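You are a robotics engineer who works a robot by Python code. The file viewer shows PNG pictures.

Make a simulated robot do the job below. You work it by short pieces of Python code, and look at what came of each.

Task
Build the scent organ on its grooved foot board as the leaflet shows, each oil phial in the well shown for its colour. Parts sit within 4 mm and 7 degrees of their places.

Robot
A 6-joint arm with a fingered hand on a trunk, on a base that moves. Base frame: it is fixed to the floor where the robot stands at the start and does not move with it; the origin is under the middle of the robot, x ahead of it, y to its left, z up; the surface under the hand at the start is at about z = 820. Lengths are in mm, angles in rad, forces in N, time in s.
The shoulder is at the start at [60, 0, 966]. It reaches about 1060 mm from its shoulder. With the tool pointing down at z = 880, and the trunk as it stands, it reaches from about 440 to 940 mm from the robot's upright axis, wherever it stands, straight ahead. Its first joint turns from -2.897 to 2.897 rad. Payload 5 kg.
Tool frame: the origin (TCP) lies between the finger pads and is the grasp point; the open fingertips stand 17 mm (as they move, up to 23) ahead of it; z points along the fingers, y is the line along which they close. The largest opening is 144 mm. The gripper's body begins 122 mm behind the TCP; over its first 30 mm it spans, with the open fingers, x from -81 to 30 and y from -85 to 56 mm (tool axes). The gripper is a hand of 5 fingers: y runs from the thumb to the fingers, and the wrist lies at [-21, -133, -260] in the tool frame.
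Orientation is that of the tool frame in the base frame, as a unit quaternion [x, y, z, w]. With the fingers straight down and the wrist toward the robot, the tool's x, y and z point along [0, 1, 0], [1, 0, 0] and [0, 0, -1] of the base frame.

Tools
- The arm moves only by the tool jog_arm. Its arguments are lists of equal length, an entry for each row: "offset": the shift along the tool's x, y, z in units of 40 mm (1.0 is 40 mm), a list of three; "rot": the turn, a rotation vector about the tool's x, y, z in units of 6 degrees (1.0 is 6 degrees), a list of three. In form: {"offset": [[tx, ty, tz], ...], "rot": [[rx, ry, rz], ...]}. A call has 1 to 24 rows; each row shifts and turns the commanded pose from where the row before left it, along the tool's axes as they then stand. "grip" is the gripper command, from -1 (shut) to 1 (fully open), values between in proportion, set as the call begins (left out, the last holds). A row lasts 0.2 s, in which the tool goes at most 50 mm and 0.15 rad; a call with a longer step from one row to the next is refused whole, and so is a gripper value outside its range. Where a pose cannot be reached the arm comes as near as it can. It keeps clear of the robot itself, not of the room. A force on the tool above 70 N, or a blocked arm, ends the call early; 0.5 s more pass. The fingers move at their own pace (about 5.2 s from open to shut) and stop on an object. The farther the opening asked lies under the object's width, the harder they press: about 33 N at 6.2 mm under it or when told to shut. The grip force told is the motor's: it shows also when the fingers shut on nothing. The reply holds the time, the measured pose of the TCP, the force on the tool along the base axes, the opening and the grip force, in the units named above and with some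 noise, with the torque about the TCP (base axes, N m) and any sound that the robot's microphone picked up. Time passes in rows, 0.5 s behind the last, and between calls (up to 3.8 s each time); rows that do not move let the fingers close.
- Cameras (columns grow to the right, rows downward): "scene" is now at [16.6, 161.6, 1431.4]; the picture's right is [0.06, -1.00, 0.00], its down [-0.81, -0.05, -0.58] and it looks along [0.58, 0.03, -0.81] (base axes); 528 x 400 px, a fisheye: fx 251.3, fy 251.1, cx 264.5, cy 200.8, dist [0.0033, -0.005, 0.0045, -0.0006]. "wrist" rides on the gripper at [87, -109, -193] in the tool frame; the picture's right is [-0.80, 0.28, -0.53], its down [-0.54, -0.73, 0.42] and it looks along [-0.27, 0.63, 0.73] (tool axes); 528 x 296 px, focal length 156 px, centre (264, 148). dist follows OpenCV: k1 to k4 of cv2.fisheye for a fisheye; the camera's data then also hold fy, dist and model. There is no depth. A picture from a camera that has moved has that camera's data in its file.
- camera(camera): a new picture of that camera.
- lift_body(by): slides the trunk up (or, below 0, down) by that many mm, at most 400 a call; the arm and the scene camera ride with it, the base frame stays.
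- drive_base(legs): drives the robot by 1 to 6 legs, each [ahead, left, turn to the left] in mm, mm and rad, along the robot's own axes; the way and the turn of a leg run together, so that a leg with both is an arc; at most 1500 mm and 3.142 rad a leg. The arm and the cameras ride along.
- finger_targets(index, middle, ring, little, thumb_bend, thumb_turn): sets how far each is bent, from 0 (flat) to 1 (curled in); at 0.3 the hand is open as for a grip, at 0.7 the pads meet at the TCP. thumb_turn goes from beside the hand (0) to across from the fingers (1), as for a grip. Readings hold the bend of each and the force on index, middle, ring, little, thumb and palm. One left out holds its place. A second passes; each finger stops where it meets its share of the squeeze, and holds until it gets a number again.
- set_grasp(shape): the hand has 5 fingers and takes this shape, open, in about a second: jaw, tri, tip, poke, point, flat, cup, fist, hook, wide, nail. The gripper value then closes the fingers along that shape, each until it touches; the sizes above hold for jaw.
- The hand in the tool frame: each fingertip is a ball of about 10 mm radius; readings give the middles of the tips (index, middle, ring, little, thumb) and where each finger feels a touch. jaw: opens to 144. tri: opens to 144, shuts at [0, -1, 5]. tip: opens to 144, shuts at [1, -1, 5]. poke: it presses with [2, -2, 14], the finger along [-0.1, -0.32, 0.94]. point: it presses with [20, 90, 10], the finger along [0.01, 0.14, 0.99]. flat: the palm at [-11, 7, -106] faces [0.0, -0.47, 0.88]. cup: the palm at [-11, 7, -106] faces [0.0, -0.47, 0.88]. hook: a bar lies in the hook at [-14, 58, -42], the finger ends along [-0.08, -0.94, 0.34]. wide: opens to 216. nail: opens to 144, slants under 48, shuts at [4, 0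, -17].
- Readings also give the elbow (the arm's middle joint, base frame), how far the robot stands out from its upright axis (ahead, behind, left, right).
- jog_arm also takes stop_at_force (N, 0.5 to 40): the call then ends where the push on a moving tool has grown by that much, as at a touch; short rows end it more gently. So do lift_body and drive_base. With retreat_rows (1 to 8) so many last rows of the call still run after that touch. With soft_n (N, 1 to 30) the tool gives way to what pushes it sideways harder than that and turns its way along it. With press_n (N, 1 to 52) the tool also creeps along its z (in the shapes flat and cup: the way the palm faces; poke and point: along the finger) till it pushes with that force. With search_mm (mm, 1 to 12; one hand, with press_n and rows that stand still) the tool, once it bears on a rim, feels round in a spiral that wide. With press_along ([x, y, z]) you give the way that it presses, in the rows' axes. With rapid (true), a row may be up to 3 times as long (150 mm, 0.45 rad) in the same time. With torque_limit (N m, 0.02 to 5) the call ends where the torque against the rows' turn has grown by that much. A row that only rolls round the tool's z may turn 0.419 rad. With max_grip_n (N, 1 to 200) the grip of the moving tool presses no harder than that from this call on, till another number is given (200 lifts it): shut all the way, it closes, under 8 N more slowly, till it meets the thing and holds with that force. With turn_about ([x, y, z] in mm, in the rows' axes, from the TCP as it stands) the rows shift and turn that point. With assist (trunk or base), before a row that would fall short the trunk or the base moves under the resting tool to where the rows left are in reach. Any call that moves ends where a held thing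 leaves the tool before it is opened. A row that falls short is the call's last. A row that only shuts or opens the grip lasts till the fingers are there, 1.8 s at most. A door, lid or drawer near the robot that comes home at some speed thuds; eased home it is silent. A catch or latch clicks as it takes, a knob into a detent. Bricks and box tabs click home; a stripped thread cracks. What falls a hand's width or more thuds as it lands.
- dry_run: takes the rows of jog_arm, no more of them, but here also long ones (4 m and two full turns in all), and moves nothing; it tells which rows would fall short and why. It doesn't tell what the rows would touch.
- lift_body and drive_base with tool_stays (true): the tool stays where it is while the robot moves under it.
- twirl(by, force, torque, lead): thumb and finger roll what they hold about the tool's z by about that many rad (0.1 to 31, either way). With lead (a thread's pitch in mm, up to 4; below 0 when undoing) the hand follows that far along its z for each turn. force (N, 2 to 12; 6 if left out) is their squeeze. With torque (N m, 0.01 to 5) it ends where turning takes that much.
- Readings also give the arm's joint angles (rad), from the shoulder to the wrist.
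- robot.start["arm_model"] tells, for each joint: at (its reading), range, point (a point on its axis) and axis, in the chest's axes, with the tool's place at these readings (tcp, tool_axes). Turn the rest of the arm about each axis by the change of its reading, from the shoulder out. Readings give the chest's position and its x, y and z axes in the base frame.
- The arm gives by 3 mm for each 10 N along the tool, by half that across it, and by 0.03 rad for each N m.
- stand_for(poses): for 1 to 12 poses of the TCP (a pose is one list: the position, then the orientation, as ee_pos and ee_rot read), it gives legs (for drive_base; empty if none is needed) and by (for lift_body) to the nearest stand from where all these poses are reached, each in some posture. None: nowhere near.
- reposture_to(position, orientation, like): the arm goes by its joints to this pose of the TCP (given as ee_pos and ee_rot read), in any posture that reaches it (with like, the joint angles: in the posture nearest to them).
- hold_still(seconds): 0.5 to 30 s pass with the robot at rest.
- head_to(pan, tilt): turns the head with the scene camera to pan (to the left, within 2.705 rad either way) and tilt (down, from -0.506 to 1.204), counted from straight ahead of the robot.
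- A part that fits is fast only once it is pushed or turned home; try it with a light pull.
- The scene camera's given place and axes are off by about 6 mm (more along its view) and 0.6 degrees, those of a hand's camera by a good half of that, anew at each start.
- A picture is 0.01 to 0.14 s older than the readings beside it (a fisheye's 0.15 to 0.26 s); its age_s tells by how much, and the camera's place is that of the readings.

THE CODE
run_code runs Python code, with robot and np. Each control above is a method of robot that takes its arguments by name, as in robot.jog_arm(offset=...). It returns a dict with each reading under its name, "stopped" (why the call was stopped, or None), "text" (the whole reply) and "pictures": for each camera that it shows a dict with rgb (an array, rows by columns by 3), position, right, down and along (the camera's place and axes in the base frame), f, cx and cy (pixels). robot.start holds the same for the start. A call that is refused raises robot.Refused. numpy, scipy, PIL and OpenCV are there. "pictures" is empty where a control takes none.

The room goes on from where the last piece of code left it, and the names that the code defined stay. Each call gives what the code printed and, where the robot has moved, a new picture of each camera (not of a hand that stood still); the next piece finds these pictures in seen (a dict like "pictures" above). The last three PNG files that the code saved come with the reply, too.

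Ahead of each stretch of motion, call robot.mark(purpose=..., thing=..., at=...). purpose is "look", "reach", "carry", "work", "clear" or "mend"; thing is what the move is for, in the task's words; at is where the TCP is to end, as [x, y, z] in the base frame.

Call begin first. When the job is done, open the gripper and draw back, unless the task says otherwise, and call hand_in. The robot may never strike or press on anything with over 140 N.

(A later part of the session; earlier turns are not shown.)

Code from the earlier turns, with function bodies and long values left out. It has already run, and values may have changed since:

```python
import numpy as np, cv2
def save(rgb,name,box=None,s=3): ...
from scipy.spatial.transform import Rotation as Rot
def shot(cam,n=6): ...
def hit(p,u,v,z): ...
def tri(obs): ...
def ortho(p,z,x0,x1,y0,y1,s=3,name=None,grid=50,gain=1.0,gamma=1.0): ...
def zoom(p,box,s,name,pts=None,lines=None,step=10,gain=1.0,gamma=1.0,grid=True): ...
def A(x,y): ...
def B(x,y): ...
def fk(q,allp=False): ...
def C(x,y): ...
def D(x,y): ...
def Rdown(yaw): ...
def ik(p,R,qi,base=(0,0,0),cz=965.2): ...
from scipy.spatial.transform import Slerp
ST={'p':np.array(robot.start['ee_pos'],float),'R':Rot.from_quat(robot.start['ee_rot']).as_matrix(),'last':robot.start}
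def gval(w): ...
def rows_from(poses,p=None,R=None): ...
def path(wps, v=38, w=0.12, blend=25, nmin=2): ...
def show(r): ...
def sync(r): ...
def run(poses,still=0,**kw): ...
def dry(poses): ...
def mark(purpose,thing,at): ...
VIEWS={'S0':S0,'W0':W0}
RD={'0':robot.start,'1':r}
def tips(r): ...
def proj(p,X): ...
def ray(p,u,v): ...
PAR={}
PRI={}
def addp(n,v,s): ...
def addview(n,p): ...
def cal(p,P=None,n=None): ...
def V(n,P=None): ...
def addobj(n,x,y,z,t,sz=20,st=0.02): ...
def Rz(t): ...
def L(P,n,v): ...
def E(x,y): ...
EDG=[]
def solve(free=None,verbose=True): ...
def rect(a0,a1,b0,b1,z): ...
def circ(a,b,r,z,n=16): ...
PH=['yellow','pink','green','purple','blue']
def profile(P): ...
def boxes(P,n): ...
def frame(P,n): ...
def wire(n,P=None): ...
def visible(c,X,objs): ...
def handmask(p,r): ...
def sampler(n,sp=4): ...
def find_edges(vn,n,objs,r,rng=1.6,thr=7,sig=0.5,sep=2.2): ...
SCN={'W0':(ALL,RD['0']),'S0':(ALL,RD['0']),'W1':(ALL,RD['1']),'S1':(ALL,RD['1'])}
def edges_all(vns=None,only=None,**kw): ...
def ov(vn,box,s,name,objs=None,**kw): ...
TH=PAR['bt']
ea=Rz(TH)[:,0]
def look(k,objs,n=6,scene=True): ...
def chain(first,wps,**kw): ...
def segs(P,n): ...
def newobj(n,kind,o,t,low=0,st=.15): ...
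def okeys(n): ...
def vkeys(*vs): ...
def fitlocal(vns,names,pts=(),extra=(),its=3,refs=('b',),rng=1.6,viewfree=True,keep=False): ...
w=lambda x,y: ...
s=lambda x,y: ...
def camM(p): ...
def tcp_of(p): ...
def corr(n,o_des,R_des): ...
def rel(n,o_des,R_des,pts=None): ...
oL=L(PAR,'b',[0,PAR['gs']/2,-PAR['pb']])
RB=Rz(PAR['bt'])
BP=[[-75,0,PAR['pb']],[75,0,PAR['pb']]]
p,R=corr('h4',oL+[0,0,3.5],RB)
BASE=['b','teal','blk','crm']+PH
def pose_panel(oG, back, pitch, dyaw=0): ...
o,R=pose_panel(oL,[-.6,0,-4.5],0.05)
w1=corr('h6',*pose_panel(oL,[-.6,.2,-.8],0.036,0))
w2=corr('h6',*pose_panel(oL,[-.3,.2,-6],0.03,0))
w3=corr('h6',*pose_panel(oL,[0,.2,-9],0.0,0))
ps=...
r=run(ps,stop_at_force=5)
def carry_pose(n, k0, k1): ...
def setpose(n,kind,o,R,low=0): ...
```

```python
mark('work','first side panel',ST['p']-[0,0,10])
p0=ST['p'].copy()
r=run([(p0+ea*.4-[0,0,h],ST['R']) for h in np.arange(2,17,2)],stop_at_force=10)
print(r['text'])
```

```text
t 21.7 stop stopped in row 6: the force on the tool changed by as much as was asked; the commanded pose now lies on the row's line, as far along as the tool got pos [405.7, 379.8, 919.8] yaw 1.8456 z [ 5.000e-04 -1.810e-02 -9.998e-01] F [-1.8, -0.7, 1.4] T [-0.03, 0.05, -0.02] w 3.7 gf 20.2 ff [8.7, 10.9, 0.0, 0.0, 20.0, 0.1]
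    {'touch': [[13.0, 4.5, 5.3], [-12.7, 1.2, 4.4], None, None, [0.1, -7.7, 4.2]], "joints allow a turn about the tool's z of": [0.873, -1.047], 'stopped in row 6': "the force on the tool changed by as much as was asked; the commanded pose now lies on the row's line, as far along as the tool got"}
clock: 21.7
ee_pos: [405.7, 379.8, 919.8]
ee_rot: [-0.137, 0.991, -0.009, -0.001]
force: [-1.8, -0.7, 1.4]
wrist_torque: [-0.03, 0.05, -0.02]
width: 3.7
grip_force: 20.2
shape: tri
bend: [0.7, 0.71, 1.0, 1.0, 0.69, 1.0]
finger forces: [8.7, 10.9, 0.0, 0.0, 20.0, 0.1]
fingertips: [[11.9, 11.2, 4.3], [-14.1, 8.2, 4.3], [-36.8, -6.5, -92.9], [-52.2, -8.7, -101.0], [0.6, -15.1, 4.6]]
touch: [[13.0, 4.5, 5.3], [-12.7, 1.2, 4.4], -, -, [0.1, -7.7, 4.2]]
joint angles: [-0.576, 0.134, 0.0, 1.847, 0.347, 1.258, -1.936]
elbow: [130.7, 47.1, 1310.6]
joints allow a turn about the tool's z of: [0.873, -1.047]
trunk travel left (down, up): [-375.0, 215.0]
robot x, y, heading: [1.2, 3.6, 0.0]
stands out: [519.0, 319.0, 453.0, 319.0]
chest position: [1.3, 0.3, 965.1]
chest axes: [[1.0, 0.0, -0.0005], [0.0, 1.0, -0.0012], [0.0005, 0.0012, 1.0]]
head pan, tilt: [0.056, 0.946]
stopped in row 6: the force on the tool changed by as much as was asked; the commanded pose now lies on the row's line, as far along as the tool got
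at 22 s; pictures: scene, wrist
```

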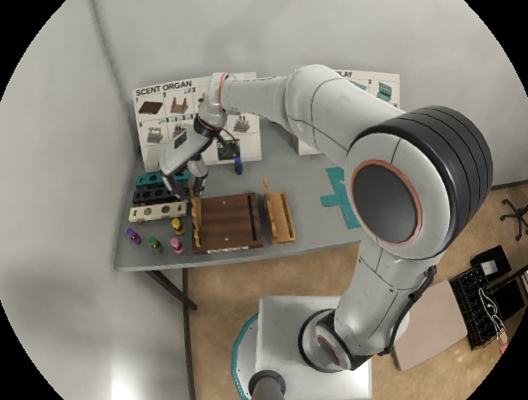

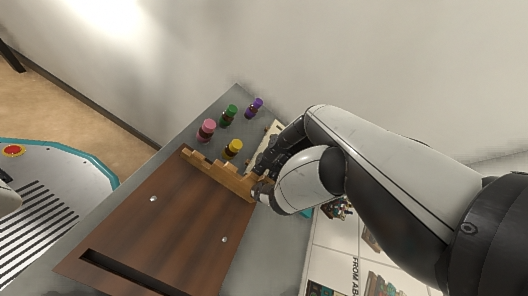

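```python
def addview(n,p):
    VIEWS[n]=p; w=n[0]=='W'
    for a in 'xyz': addp(n+'_t'+a,0,0.7 if w else .3); addp(n+'_r'+a,0,0.0018 if w else .0008)
for k in list(PRI):
    if k[0]=='W' and '_t' in k: PRI[k]=(0,.7)
    if k[0]=='W' and '_r' in k: PRI[k]=(0,.0018)
look('8',BASE+['h8']); setpose('h8','panel',*carry_pose('h7','7','8'),low=14)
fitlocal(['W8','S8'],['h8'],refs=('b','crm','yellow','pink','green','purple'),rng=2)
rel('h8',oL,RB,BP)
GV=['W0','S0','W1','S1','W2','W4','S4','W8']
GK=[k for k in PAR if '_' not in k and not (k[0]=='h' and k[1].isdigit() and k!='h1')]+okeys('h4')+okeys('h8')+vkeys(*GV)
for it in range(2):
    EDG[:]=edges_all(GV); solve(GK,verbose=it==1)
g=-PAR['gs']/2
ln=[L(PAR,'b',[[-PAR['gl']/2,g-PAR['gw']/2,z],[-PAR['gl']/2,g+PAR['gw']/2,z],[-20,g+PAR['gw']/2,z]]) for z in (0,-13,-18)]
zoom(V('W4'),(70,245,190,296),12,'a.png',lines=ln,grid=False,gamma=.5); zoom(V('W4'),(70,245,190,296),12,'b.png',grid=False,gamma=.5,gain=2)
```

```text
rms 0.62 629 h8x 356.1±0.6; h8y 367±0.7; h8z 832.9±0.9; h8t 0.193±0.007; h8ra -0.006369±0.01; h8rb 0.004734±0.01
h8 offset [ -0.31   0.14 -11.85] rot [-0.0064  0.0047  0.0015]
  pts [[-0.32, 0.0, -11.49], [-0.32, 0.23, -12.2]]
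rms 0.57 4137 Stx 0.4884±2; Srx -0.005165±0.003; Sty -7.639±1; Sry -0.001404±0.004; Stz -3.47±4; Srz 0.008318±0.002; Sf -0.008601±0.005; Scx 0.3131±0.7; Scy -0.5241±0.7; Wtx 0.7876±0.9; Wrx 0.002015±0.002; Wty 0.2894±0.9; Wry -0.00512±0.003; Wtz 0.3773±2; Wrz 0.005851±0.002; Wf -0.006305±0.003; Wcx 0.1985±0.4; Wcy -0.006149±0.3; Wk -0.0008726±0.001; bx 370.8±0.6; by 293.3±0.6; bz 841.3±2; bt 0.1905±0.003; gs 151±0.5; gl 151.5±0.6; gw 9.692±0.09; ha 86.61±0.3; hb 95.65±0.3; sa 60.79±0.5; tz 817.7±3; run 50±0.2; rise 30.1±0.3; tl 9.668±0.2; th 13.16±0.3; pt 8.727±0.1; h1 30±0.01; sz 843.8±2; sl 94.64±0.4; sw 22.64±0.1; sth 12.6±0.3; ol 10.43±0.2; ow 4.704±0.1; w2 30.26±0.2; w3 44.18±0.2; wr 13.84±0.09; cz 879.8±2; p1x 395.4±0.7; p1y 163±1; p1z 824±2; p1t 0.1824±0.007; p1ra -0.006906±0.01; p1rb -0.001136±0.003; p2x 403.7±0.7; p2y 120±0.9; p2z 823.6±2; p2t 0.1881±0.004; p2ra -0.001287±0.006; p2rb -0.0002177±0.003; tealx 524.3±1; tealy 538.6±1; tealt 0.193±0.004; blkx 456.8±0.9; blky 525.2±1; blkt 0.1933±0.004; crmx 389.7±0.9; crmy 512.2±1; crmt 0.1921±0.003; yellowx 334.1±0.8; yellowy 423.2±0.8; pinkx 276.5±0.8; pinky 412±0.8; greenx 275.3±1; greeny 477.4±0.9; purplex 293.7±1; purpley 556.6±1; bluex 572.8±1; bluey 277.9±0.9; cr 10.47±0.07; br 13±2; pl 74.95±0.3; to -0.2544±0.2; pb -2.121±1; h4x 356.7±0.8; h4y 368.5±0.8; h4z 858.3±2; h4t 0.1434±0.005; h4ra 0.007163±0.008; h4rb 0.006141±0.009; h8x 356.4±1; h8y 367.5±2; h8z 833.1±4; h8t 0.1935±0.02; h8ra 0.003014±0.02; h8rb -0.0003601±0.03
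at 22 s; pictures: a.png, b.png
```

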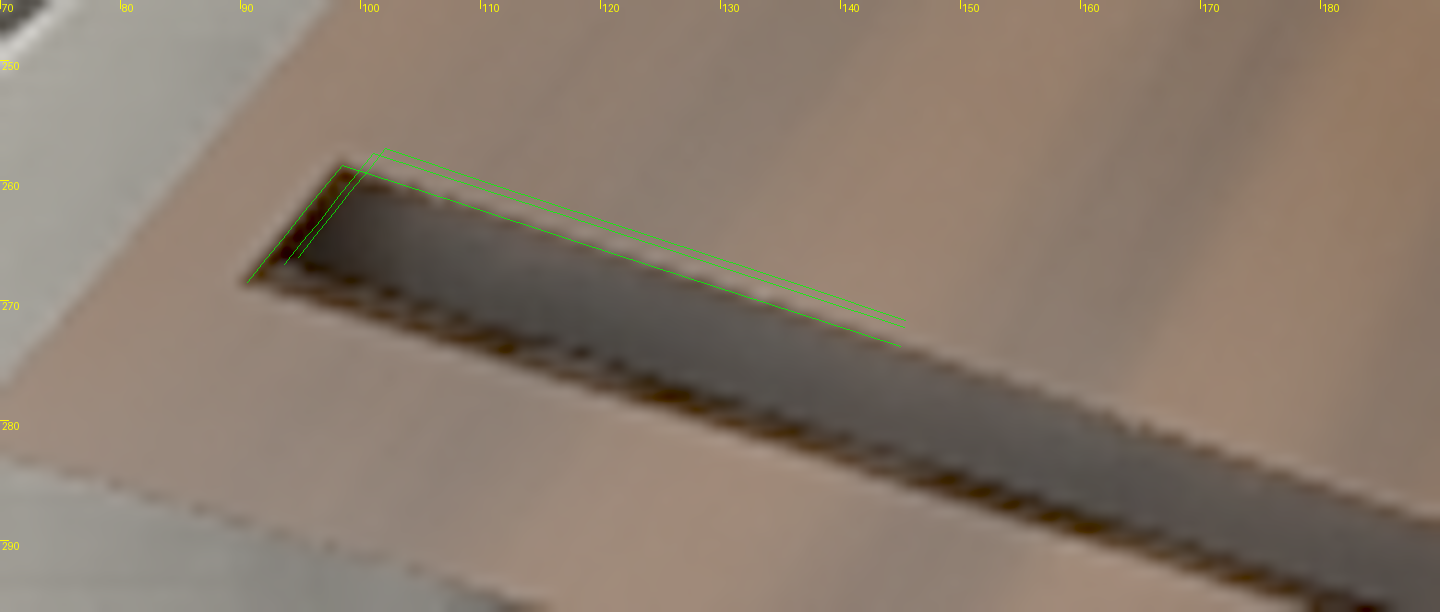

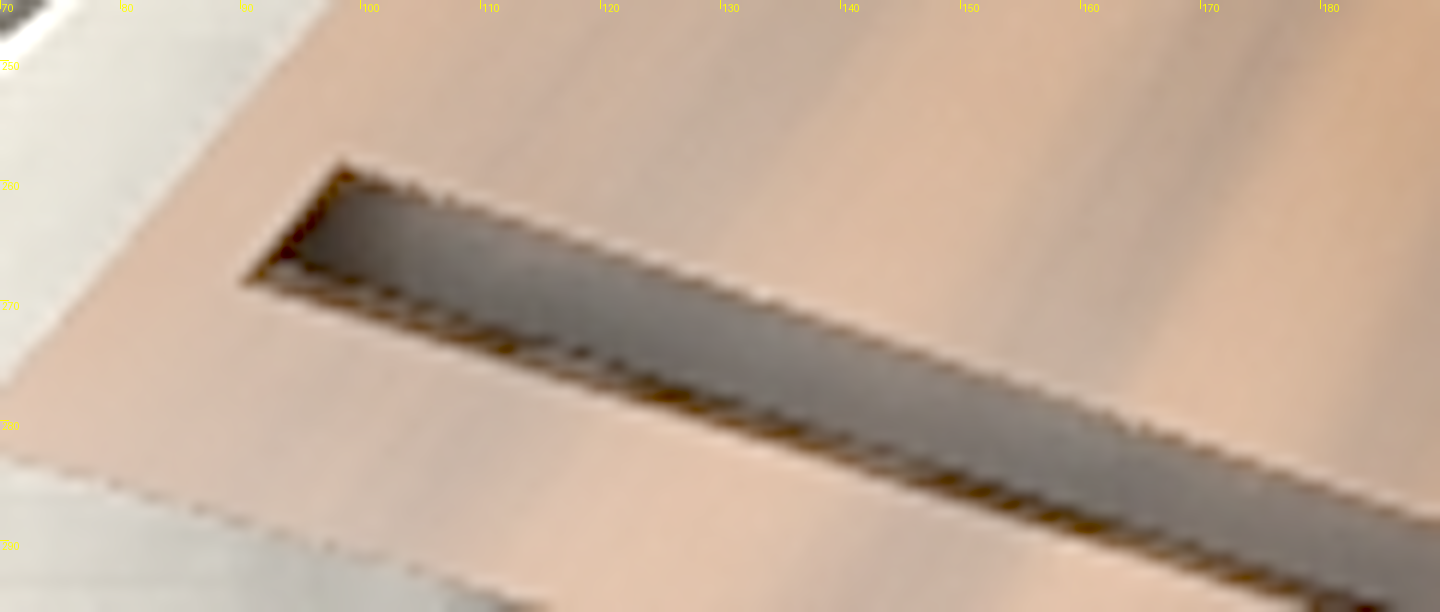

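```python
TH=PAR['bt']; ea=Rz(TH)[:,0]; eb=Rz(TH)[:,1]; RP=Rdown(TH+np.pi/2); RB=Rz(TH)
p0=ST['p'].copy()
mark('clear','first side panel',p0+[0,0,55])
r=run([],still=1,grip=gval(26))
g1=L(PAR,'p1',[49,1.0,88]); g1=g1-eb*((g1-L(PAR,'p1',[49,0,0]))@eb-1.3); print(g1)
mark('reach','second side panel',g1)
first=[(p0+[0,0,h],ST['R']) for h in (6,16)]
ps=chain(first,[(p0+[0,0,62],ST['R']),(np.r_[g1[:2],p0[2]+58],RP),(g1+[0,0,36],RP)],v=34,blend=22)
print([tuple(np.round([(p-p0)@eb,p[2]-p0[2]]).tolist()) for p,_ in ps])
r=run(ps)
setpose('pL','panel',*frame(PAR,'h8'),low=14); BASE=['b','teal','blk','crm','pL']+PH
setpose('q1','panel',*frame(PAR,'p1'),low=14)
look('9',BASE+['q1'])
fitlocal(['W9','S9'],['pL','q1'],rng=2)
oL=L(PAR,'b',[0,PAR['gs']/2,-PAR['pb']]); oR=L(PAR,'b',[0,-PAR['gs']/2,-PAR['pb']]); BP=[[-75,0,PAR['pb']],[75,0,PAR['pb']]]
rel('pL',oL,RB,BP)
o,R=frame(PAR,'q1'); print(((tips(r)-o)@R)[[0,1,4]])
ov('W9',(160,70,310,240),7,'a.png',objs=['b','pL','q1']); ov('S9',(175,155,305,260),10,'b.png',objs=['b','pL','q1'])
```

```text
t 23.4 stop None pos [405.3, 379.6, 919.4] yaw 1.8456 z [ 0.0025 -0.0178 -0.9998] F [0.0, 0.1, -0.1] T [-0.03, 0.0, 0.02] w 25.2 gf 0.0 ff [0.0, 0.0, 0.0, 0.0, 0.0, 0.0]
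    {'mean force': [-0.19, -0.05, 0.45], "joints allow a turn about the tool's z of": [0.873, -1.047]}
[443.26767867 173.18983487 912.01410772]
[(0.0, 6.0), (0.0, 16.0), (0.0, 28.0), (-2.0, 51.0), (-22.0, 62.0), (-53.0, 61.0), (-84.0, 60.0), (-116.0, 60.0), (-147.0, 59.0), (-178.0, 59.0), (-206.0, 55.0), (-210.0, 39.0), (-210.0, 28.0)]
t 26.4 stop None pos [444.8, 172.2, 946.3] yaw 1.7590 z [-4.e-03 -4.e-04 -1.e+00] F [0.7, -0.1, 0.8] T [0.01, -0.01, 0.02] w 25.3 gf 0.0 ff [0.0, 0.0, 0.0, 0.1, 0.1, 0.0]
    {"joints allow a turn about the tool's z of": [1.222, -0.698]}
rms 0.68 475 pLx 353.1±0.9; pLy 364.9±1; pLz 829.4±1; pLt 0.1884±0.005; pLra -0.04033±0.01; pLrb 0.115±0.02; q1x 394.5±0.7; q1y 168±0.6; q1z 824.4±1; q1t 0.1679±0.005; q1ra 0.05401±0.01; q1rb -0.04218±0.01
pL offset [ -3.8   -1.88 -14.09] rot [-0.0402  0.115  -0.002 ]
  pts [[-3.54, -1.64, -5.47], [-4.53, -2.29, -22.67]]
[[ 41.56847183  25.17424426 113.09150623]
 [ 66.66646079  25.99207841 112.68889296]
 [ 55.12898684 -22.55738135 116.03503284]]
at 26 s; pictures: scene, wrist, a.png, b.png
```

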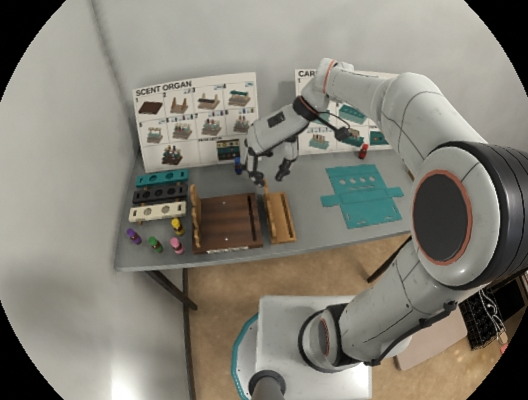

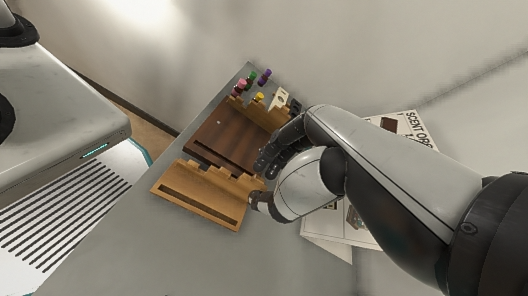

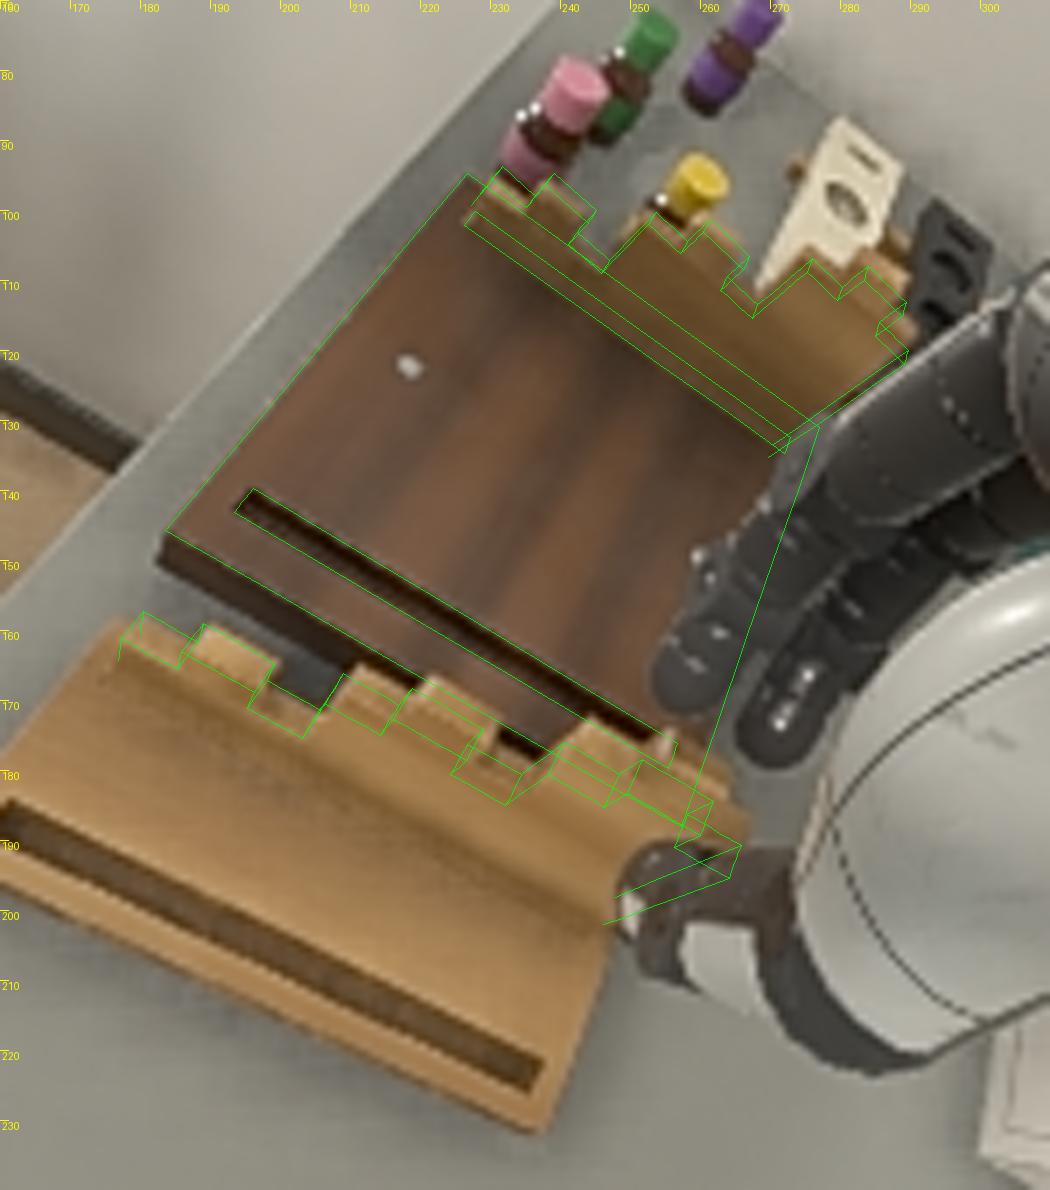

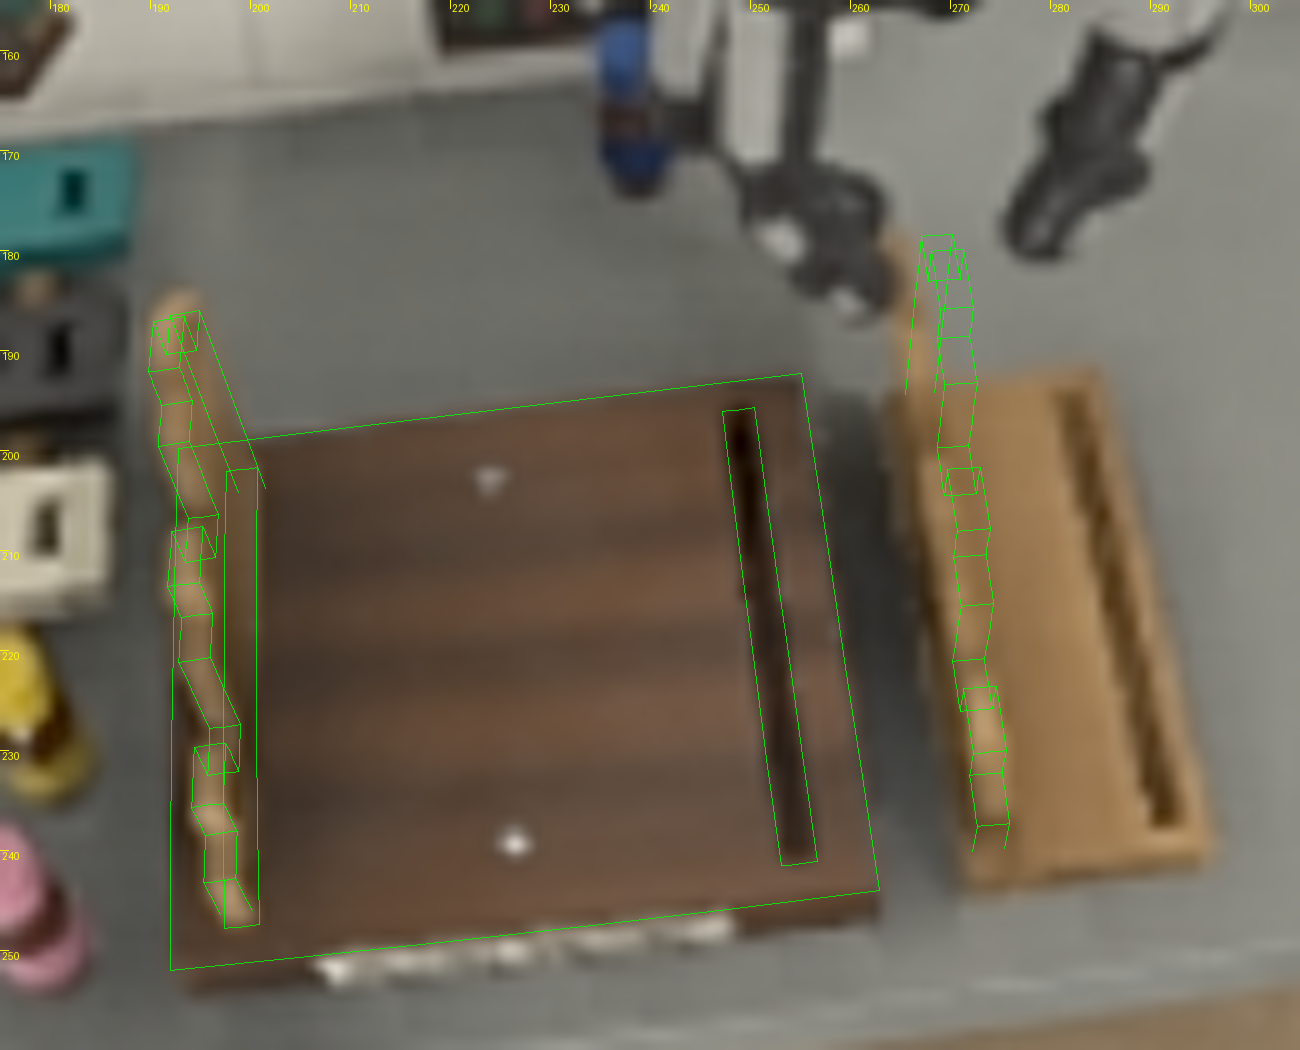

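```python
def seat(n,src,low=14):
    setpose(n,'panel',*frame(PAR,src),low=low); PAR[n+'rb']=0; PRI[n+'rb']=(0,.002); PRI[n+'z']=(PAR[n+'z'],.3)
def resetview(*vs):
    for k in vkeys(*vs): PAR[k]=0.
resetview('W9','S9')
PAR['h8z']=PAR['bz']-12.5-PAR['pb']; seat('pL','h8'); seat('q1','p1')
w=lambda x,y:(160+x/7,70+y/7)
fitlocal(['W9','S9'],['q1'],pts=[('W9','q1',[-50,0,43.2],*w(235,652)),('W9','q1',[0,0,73.3],*w(458,710)),('W9','q1',[25,4.3,90],*w(590,716)),('W9','q1',[-25,4.3,60],*w(360,662))],refs=('b','crm','yellow','pink','green','purple'))
fitlocal(['W9','S9'],['pL'],viewfree=False,refs=())
rel('pL',oL,RB,BP); rel('q1',*frame(PAR,'p1'))
o,R=frame(PAR,'q1'); print(((tips(r)-o)@R)[[0,1,4]])
ov('W9',(160,70,310,240),7,'a.png',objs=['b','pL','q1']); ov('S9',(175,155,305,260),10,'b.png',objs=['b','pL','q1'])
```

```text
rms 0.34 14 q1x 394±2; q1y 167.8±9; q1z 824±0.3; q1t 0.216±0.07; q1ra -0.04022±0.1; q1rb 4.316e-05±0.002
rms 0.49 662 q1x 395.2±0.4; q1y 164.1±0.9; q1z 824±0.3; q1t 0.1973±0.008; q1ra -0.09574±0.01; q1rb -6.049e-05±0.002
rms 0.8 139 pLx 357.7±0.3; pLy 367.7±0.7; pLz 831±0.3; pLt 0.183±0.006; pLra -0.002679±0.01; pLrb 0.000662±0.002
pL offset [  1.25   0.   -12.42] rot [-0.0027  0.0007 -0.0075]
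  pts [[1.25, 0.56, -12.37], [1.25, -0.57, -12.47]]
q1 offset [-0.02  1.06  0.04] rot [-0.0888  0.0003  0.015 ]
[[ 37.32485263  10.6388696  117.91889008]
 [ 62.42956914  10.64288116 118.6211671 ]
 [ 49.39025491 -37.44159008 114.23711533]]
at 26 s; pictures: a.png, b.png
```

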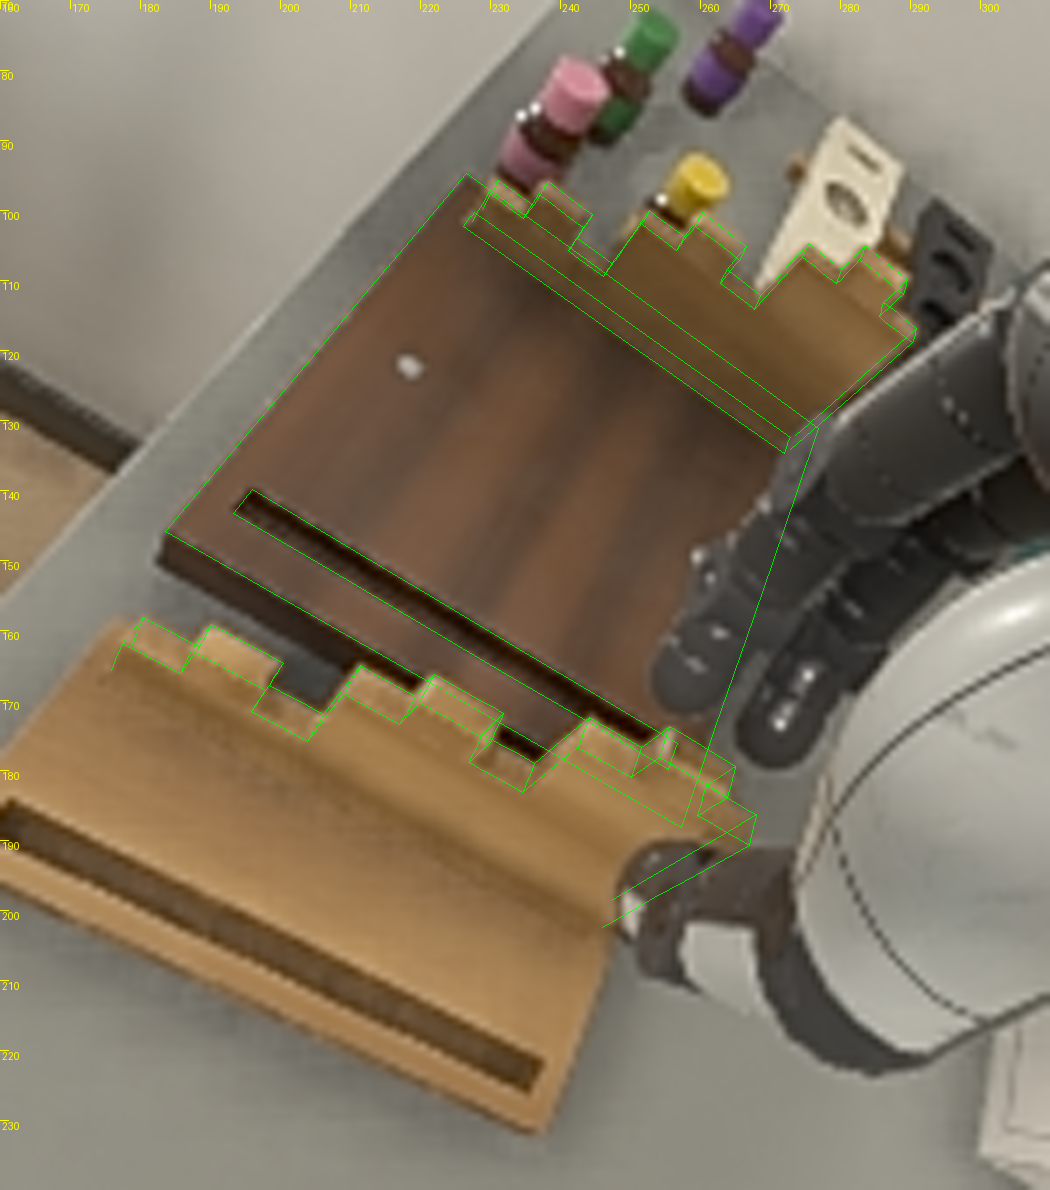

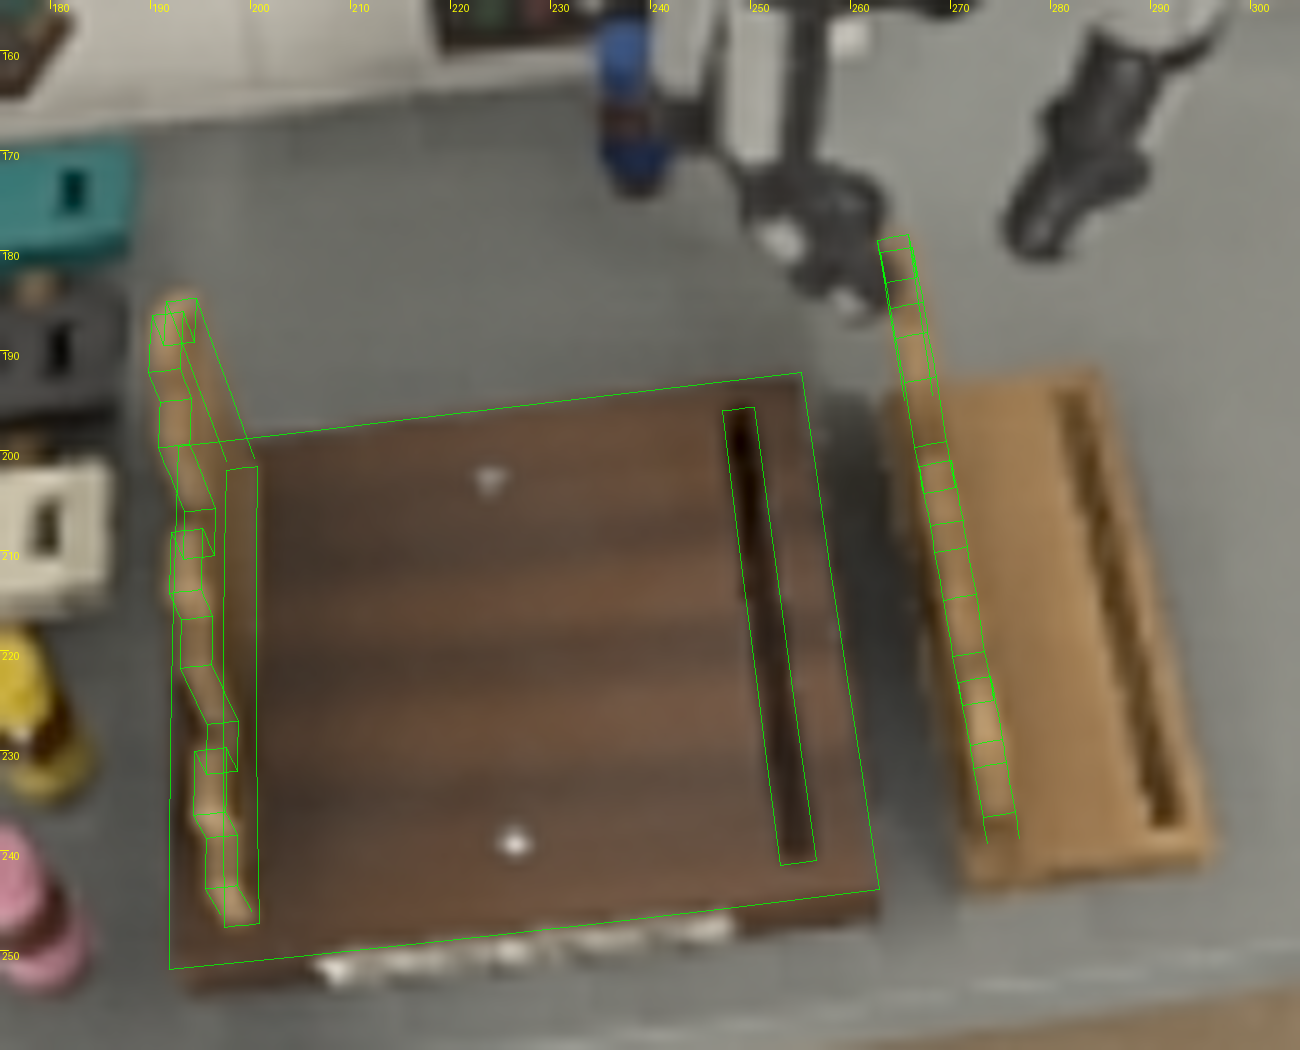

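```python
r=run(path([(g1+eb*8+[0,0,27],RP),(g1+eb*5,RP)],v=8,blend=6),stop_at_force=5)
if not r['stopped']:
    r=run([(g1+eb*3,RP),(g1+eb*1,RP)],still=3,grip=-1,max_grip_n=20)
print(r['fingertips'])
```

```text
t 28.6 stop None pos [443.6, 177.6, 912.5] yaw 1.7590 z [-0.0038 -0.0024 -1.    ] F [0.0, -0.3, 0.0] T [0.0, -0.02, -0.01] w 25.3 gf 0.2 ff [0.0, 0.0, 0.0, 0.0, 0.1, 0.1]
    {"joints allow a turn about the tool's z of": [1.047, -0.698]}
t 30.1 stop None pos [443.2, 174.4, 912.1] yaw 1.7590 z [-0.0038 -0.0024 -1.    ] F [-0.4, 0.9, -0.4] T [0.01, 0.08, -0.03] w 1.7 gf 19.9 ff [11.3, 7.7, 0.0, 0.0, 18.2, 0.1]
    {'mean force': [0.24, 0.43, 0.05], 'touch': [[12.4, 3.8, 5.7], [-12.0, 3.0, 6.0], None, None, [0.1, -6.0, 4.2]], "joints allow a turn about the tool's z of": [1.047, -0.698]}
[[12.9, 9.9, 6.2], [-12.1, 10.5, 4.8], [-34.7, -9.4, -83.5], [-51.5, -10.7, -92.6], [-0.7, -14.1, 3.0]]
at 30 s; pictures: scene, wrist
```

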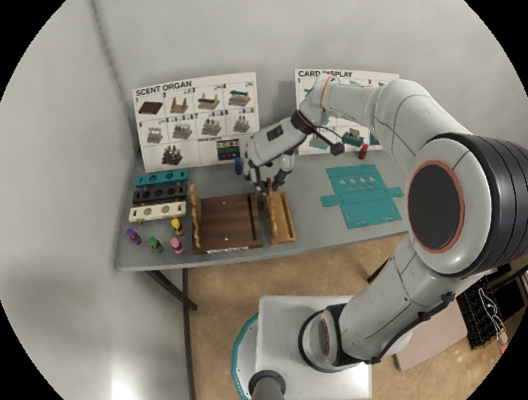

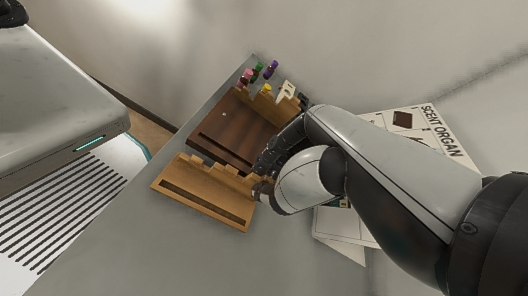

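```python
def escore_setup(vns,n):
    fn,ii=sampler(n,2.5); X,D=fn(PAR); o,R=frame(PAR,n); Xl=(X-o)@R; Dl=(D/np.linalg.norm(D,axis=1)[:,None])@R; S=[]
    for vn in vns:
        p=V(vn); objs,rd=SCN[vn]; vis=visible(p['position'],X,objs); m=handmask(p,rd)
        im=cv2.GaussianBlur(np.asarray(p['rgb'],np.float32),(0,0),.6); gx=cv2.Sobel(im,-1,1,0)/8; gy=cv2.Sobel(im,-1,0,1)/8; gx[m>0]=0; gy[m>0]=0
        S.append((p,Xl[vis],Dl[vis],gx,gy))
    def sc(o,R):
        tot=0
        for p,Xv,Dv,gx,gy in S:
            if len(Xv)==0: continue
            uv=proj(p,o+Xv@R.T); t=proj(p,o+(Xv+Dv)@R.T)-uv; ln=np.linalg.norm(t,axis=1); t/=ln[:,None]+1e-9; u=(uv-.5).astype(np.float32)[None]
            a=cv2.remap(gx,u[...,0],u[...,1],cv2.INTER_LINEAR)[0]; b=cv2.remap(gy,u[...,0],u[...,1],cv2.INTER_LINEAR)[0]
            gn=np.linalg.norm(-a*t[:,1:]+b*t[:,:1],axis=1); gt=np.linalg.norm(a*t[:,:1]+b*t[:,1:],axis=1)
            tot+=(ln*np.sqrt(np.maximum(gn-gt,0))).sum()
        return tot
    return sc
def coarse(vns,n,piv,st,sr,N=1500,seed=0):
    sc=escore_setup(vns,n); o,R=frame(PAR,n); rs=np.random.RandomState(seed); sg=np.r_[st,sr]
    def pose(x):
        dR=R@cv2.Rodrigues(x[3:].copy())[0]@R.T; return piv+dR@(o-piv)+R@x[:3],dR@R
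    xs=rs.randn(N,6)*sg; xs[0]=0; s=np.array([sc(*pose(x)) for x in xs])
    for k in (.35,.15,.07):
        top=xs[np.argsort(-s)[:10]]; xs=np.r_[top,np.repeat(top,30,0)+rs.randn(300,6)*sg*k]; s=np.array([sc(*pose(x)) for x in xs])
    x=xs[s.argmax()]; print('coarse',n,x.round(3),round(s.max()),round(sc(o,R)))
    o2,R2=pose(x); t=np.arctan2(R2[1,0]-R2[0,1],R2[0,0]+R2[1,1]); rv=Rot.from_matrix(Rz(t).T@R2).as_rotvec()
    PAR.update(zip(okeys(n),[*o2,t,*rv[:2]]))
look('10',BASE+['h10']); setpose('h10','panel',*frame(PAR,'p1'),low=14)
coarse(['W10','S10'],'h10',frame(PAR,'p1')[0],[.7,1,.7],[.03,.002,.01])
hR=L(PAR,'b',[49,-PAR['gs']/2+1.5,100])
mark('carry','second side panel',hR-[0,0,22])
p0=ST['p'].copy()
ps=chain([(p0+[0,0,h],RP) for h in (4,11,20)],[(p0+[0,0,40],RP),(hR+[0,0,10],RP),(hR,RP)],v=18,blend=10)
print([tuple(np.round([(p-p0)@eb,p[2]-p0[2]]).tolist()) for p,_ in ps])
r=run(ps); print(r['fingertips'])
look('11',BASE+['h11']); setpose('h11','panel',*carry_pose('h10','10','11'),low=0)
REF=('b','crm','yellow','pink','green','purple')
fitlocal(['W11','S11'],[],refs=REF,its=2)
coarse(['W11','S11'],'h11',np.array(r['ee_pos']),[.8,.8,.8],[.04,.01,.06])
fitlocal(['W11','S11'],['h11'],refs=REF)
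rel('h11',oR,RB,BP)
ov('W11',(160,130,290,220),10,'a.png',objs=['b','h11']); ov('S11',(225,160,275,255),12,'b.png',objs=['b','h11'])
```

```text
coarse h10 [-0.335 -0.559  1.999  0.02   0.002  0.011] 467 411
[(0.0, 4.0), (0.0, 11.0), (0.0, 20.0), (0.0, 27.0), (3.0, 37.0), (17.0, 40.0), (33.0, 40.0), (50.0, 39.0), (57.0, 35.0), (57.0, 29.0)]
t 32.6 stop None pos [432.6, 229.3, 940.7] yaw 1.7590 z [-0.0018 -0.0022 -1.    ] F [-0.1, 0.6, 0.0] T [-0.02, -0.05, 0.0] w 2.0 gf 20.0 ff [10.4, 9.3, 0.0, 0.0, 19.7, 0.0]
    {'touch': [[12.3, 3.3, 6.4], [-13.0, 3.8, 5.2], None, None, [-0.1, -6.2, 3.3]], "joints allow a turn about the tool's z of": [1.047, -0.698]}
[[12.9, 9.9, 6.2], [-12.0, 11.0, 5.3], [-34.7, -6.6, -93.0], [-52.3, -7.8, -100.4], [-0.7, -14.1, 3.0]]
rms 0.57 517 
coarse h11 [-0.639 -0.122 -1.177 -0.024 -0.004  0.022] 644 406
rms 0.55 636 h11x 386.4±0.4; h11y 215.7±0.3; h11z 854.2±0.9; h11t 0.212±0.005; h11ra -0.01097±0.004; h11rb 0.001819±0.009
h11 offset [ 0.71 -3.72 10.76] rot [-0.011   0.0017  0.0215]
  pts [[0.73, -5.35, 10.9], [0.69, -2.13, 10.63]]
at 33 s; pictures: scene, wrist, a.png, b.png
```

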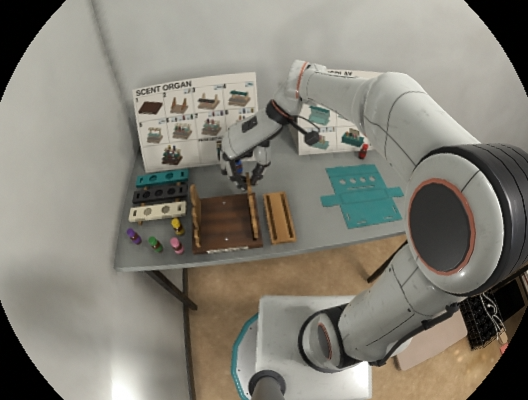

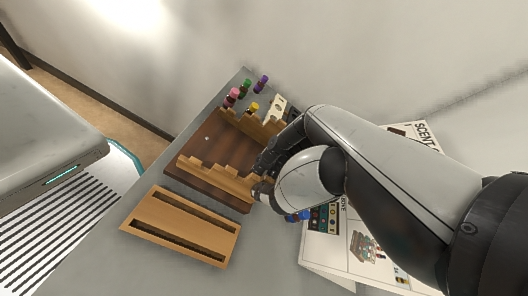

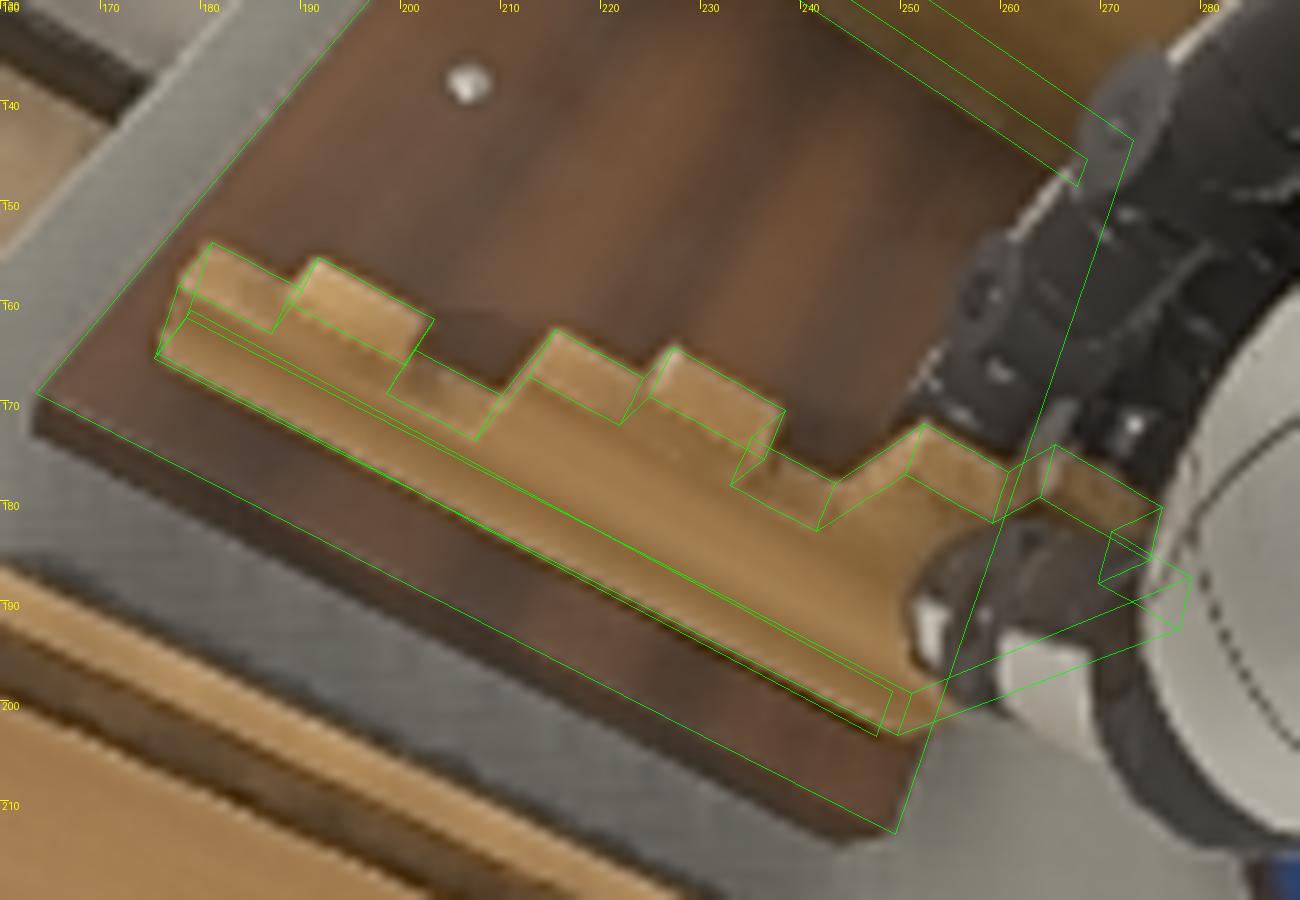

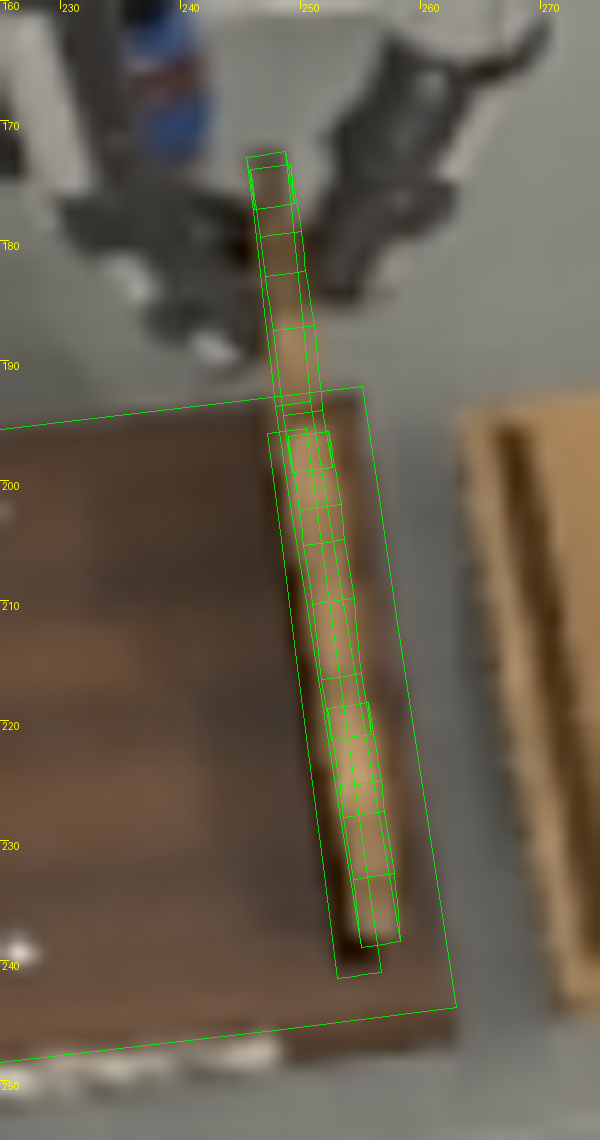

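```python
w1=corr('h11',*pose_panel(oR,[-.8,0,2.5],0.03)); w2=corr('h11',*pose_panel(oR,[-.3,0,-5],0.028)); w3=corr('h11',*pose_panel(oR,[0,0,-9],0.0)); w4=corr('h11',*pose_panel(oR,[0,0,-19],0.0))
r=run(path([w1,w2,w3,w4],v=3,w=.02,blend=1),stop_at_force=7)
def remeasure(k,kprev,kind,low,refs=REF,st=(.7,.7,.7),sr=(.015,.015,.015),objs=None):
    n='h'+k; look(k,(objs or BASE)+[n]); setpose(n,kind,*carry_pose('h'+kprev,kprev,k),low=low); vs=['W'+k,'S'+k]
    fitlocal(vs,[],refs=refs,its=2); coarse(vs,n,np.array(RD[k]['ee_pos']),list(st),list(sr)); fitlocal(vs,[n],refs=refs,its=2)
remeasure('12','11','panel',14)
rel('h12',oR,RB,BP)
ov('W12',(160,130,290,220),10,'a.png',objs=['b','h12']); ov('S12',(225,160,275,255),12,'b.png',objs=['b','h12'])
```

```text
t 35.3 stop stopped in row 11: the force on the tool changed by as much as was asked; the commanded pose now lies on the row's line, as far along as the tool got pos [431.0, 231.8, 919.8] yaw 1.7431 z [ 0.001   0.0121 -0.9999] F [0.4, -0.3, 0.0] T [0.01, 0.0, -0.04] w 2.0 gf 20.3 ff [11.1, 9.5, 0.0, 0.1, 20.5, 0.0]
    {'touch': [[13.0, 2.9, 5.7], [-13.1, 3.7, 5.6], None, None, [0.1, -6.0, 4.6]], "joints allow a turn about the tool's z of": [1.047, -0.873], 'stopped in row 11': "the force on the tool changed by as much as was asked; the commanded pose now lies on the row's line, as far along as the tool got"}
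rms 0.48 507 
coarse h12 [-0.661  1.282  1.22  -0.023  0.012  0.005] 512 453
rms 0.49 593 h12x 385±0.6; h12y 219.7±0.9; h12z 832.1±0.9; h12t 0.2067±0.009; h12ra -0.002496±0.01; h12rb 0.006404±0.01
h12 offset [  0.06   0.57 -11.37] rot [-0.0025  0.0064  0.0162]
  pts [[0.05, -0.65, -10.89], [0.03, 1.78, -11.85]]
at 35 s; pictures: scene, wrist, a.png, b.png
```

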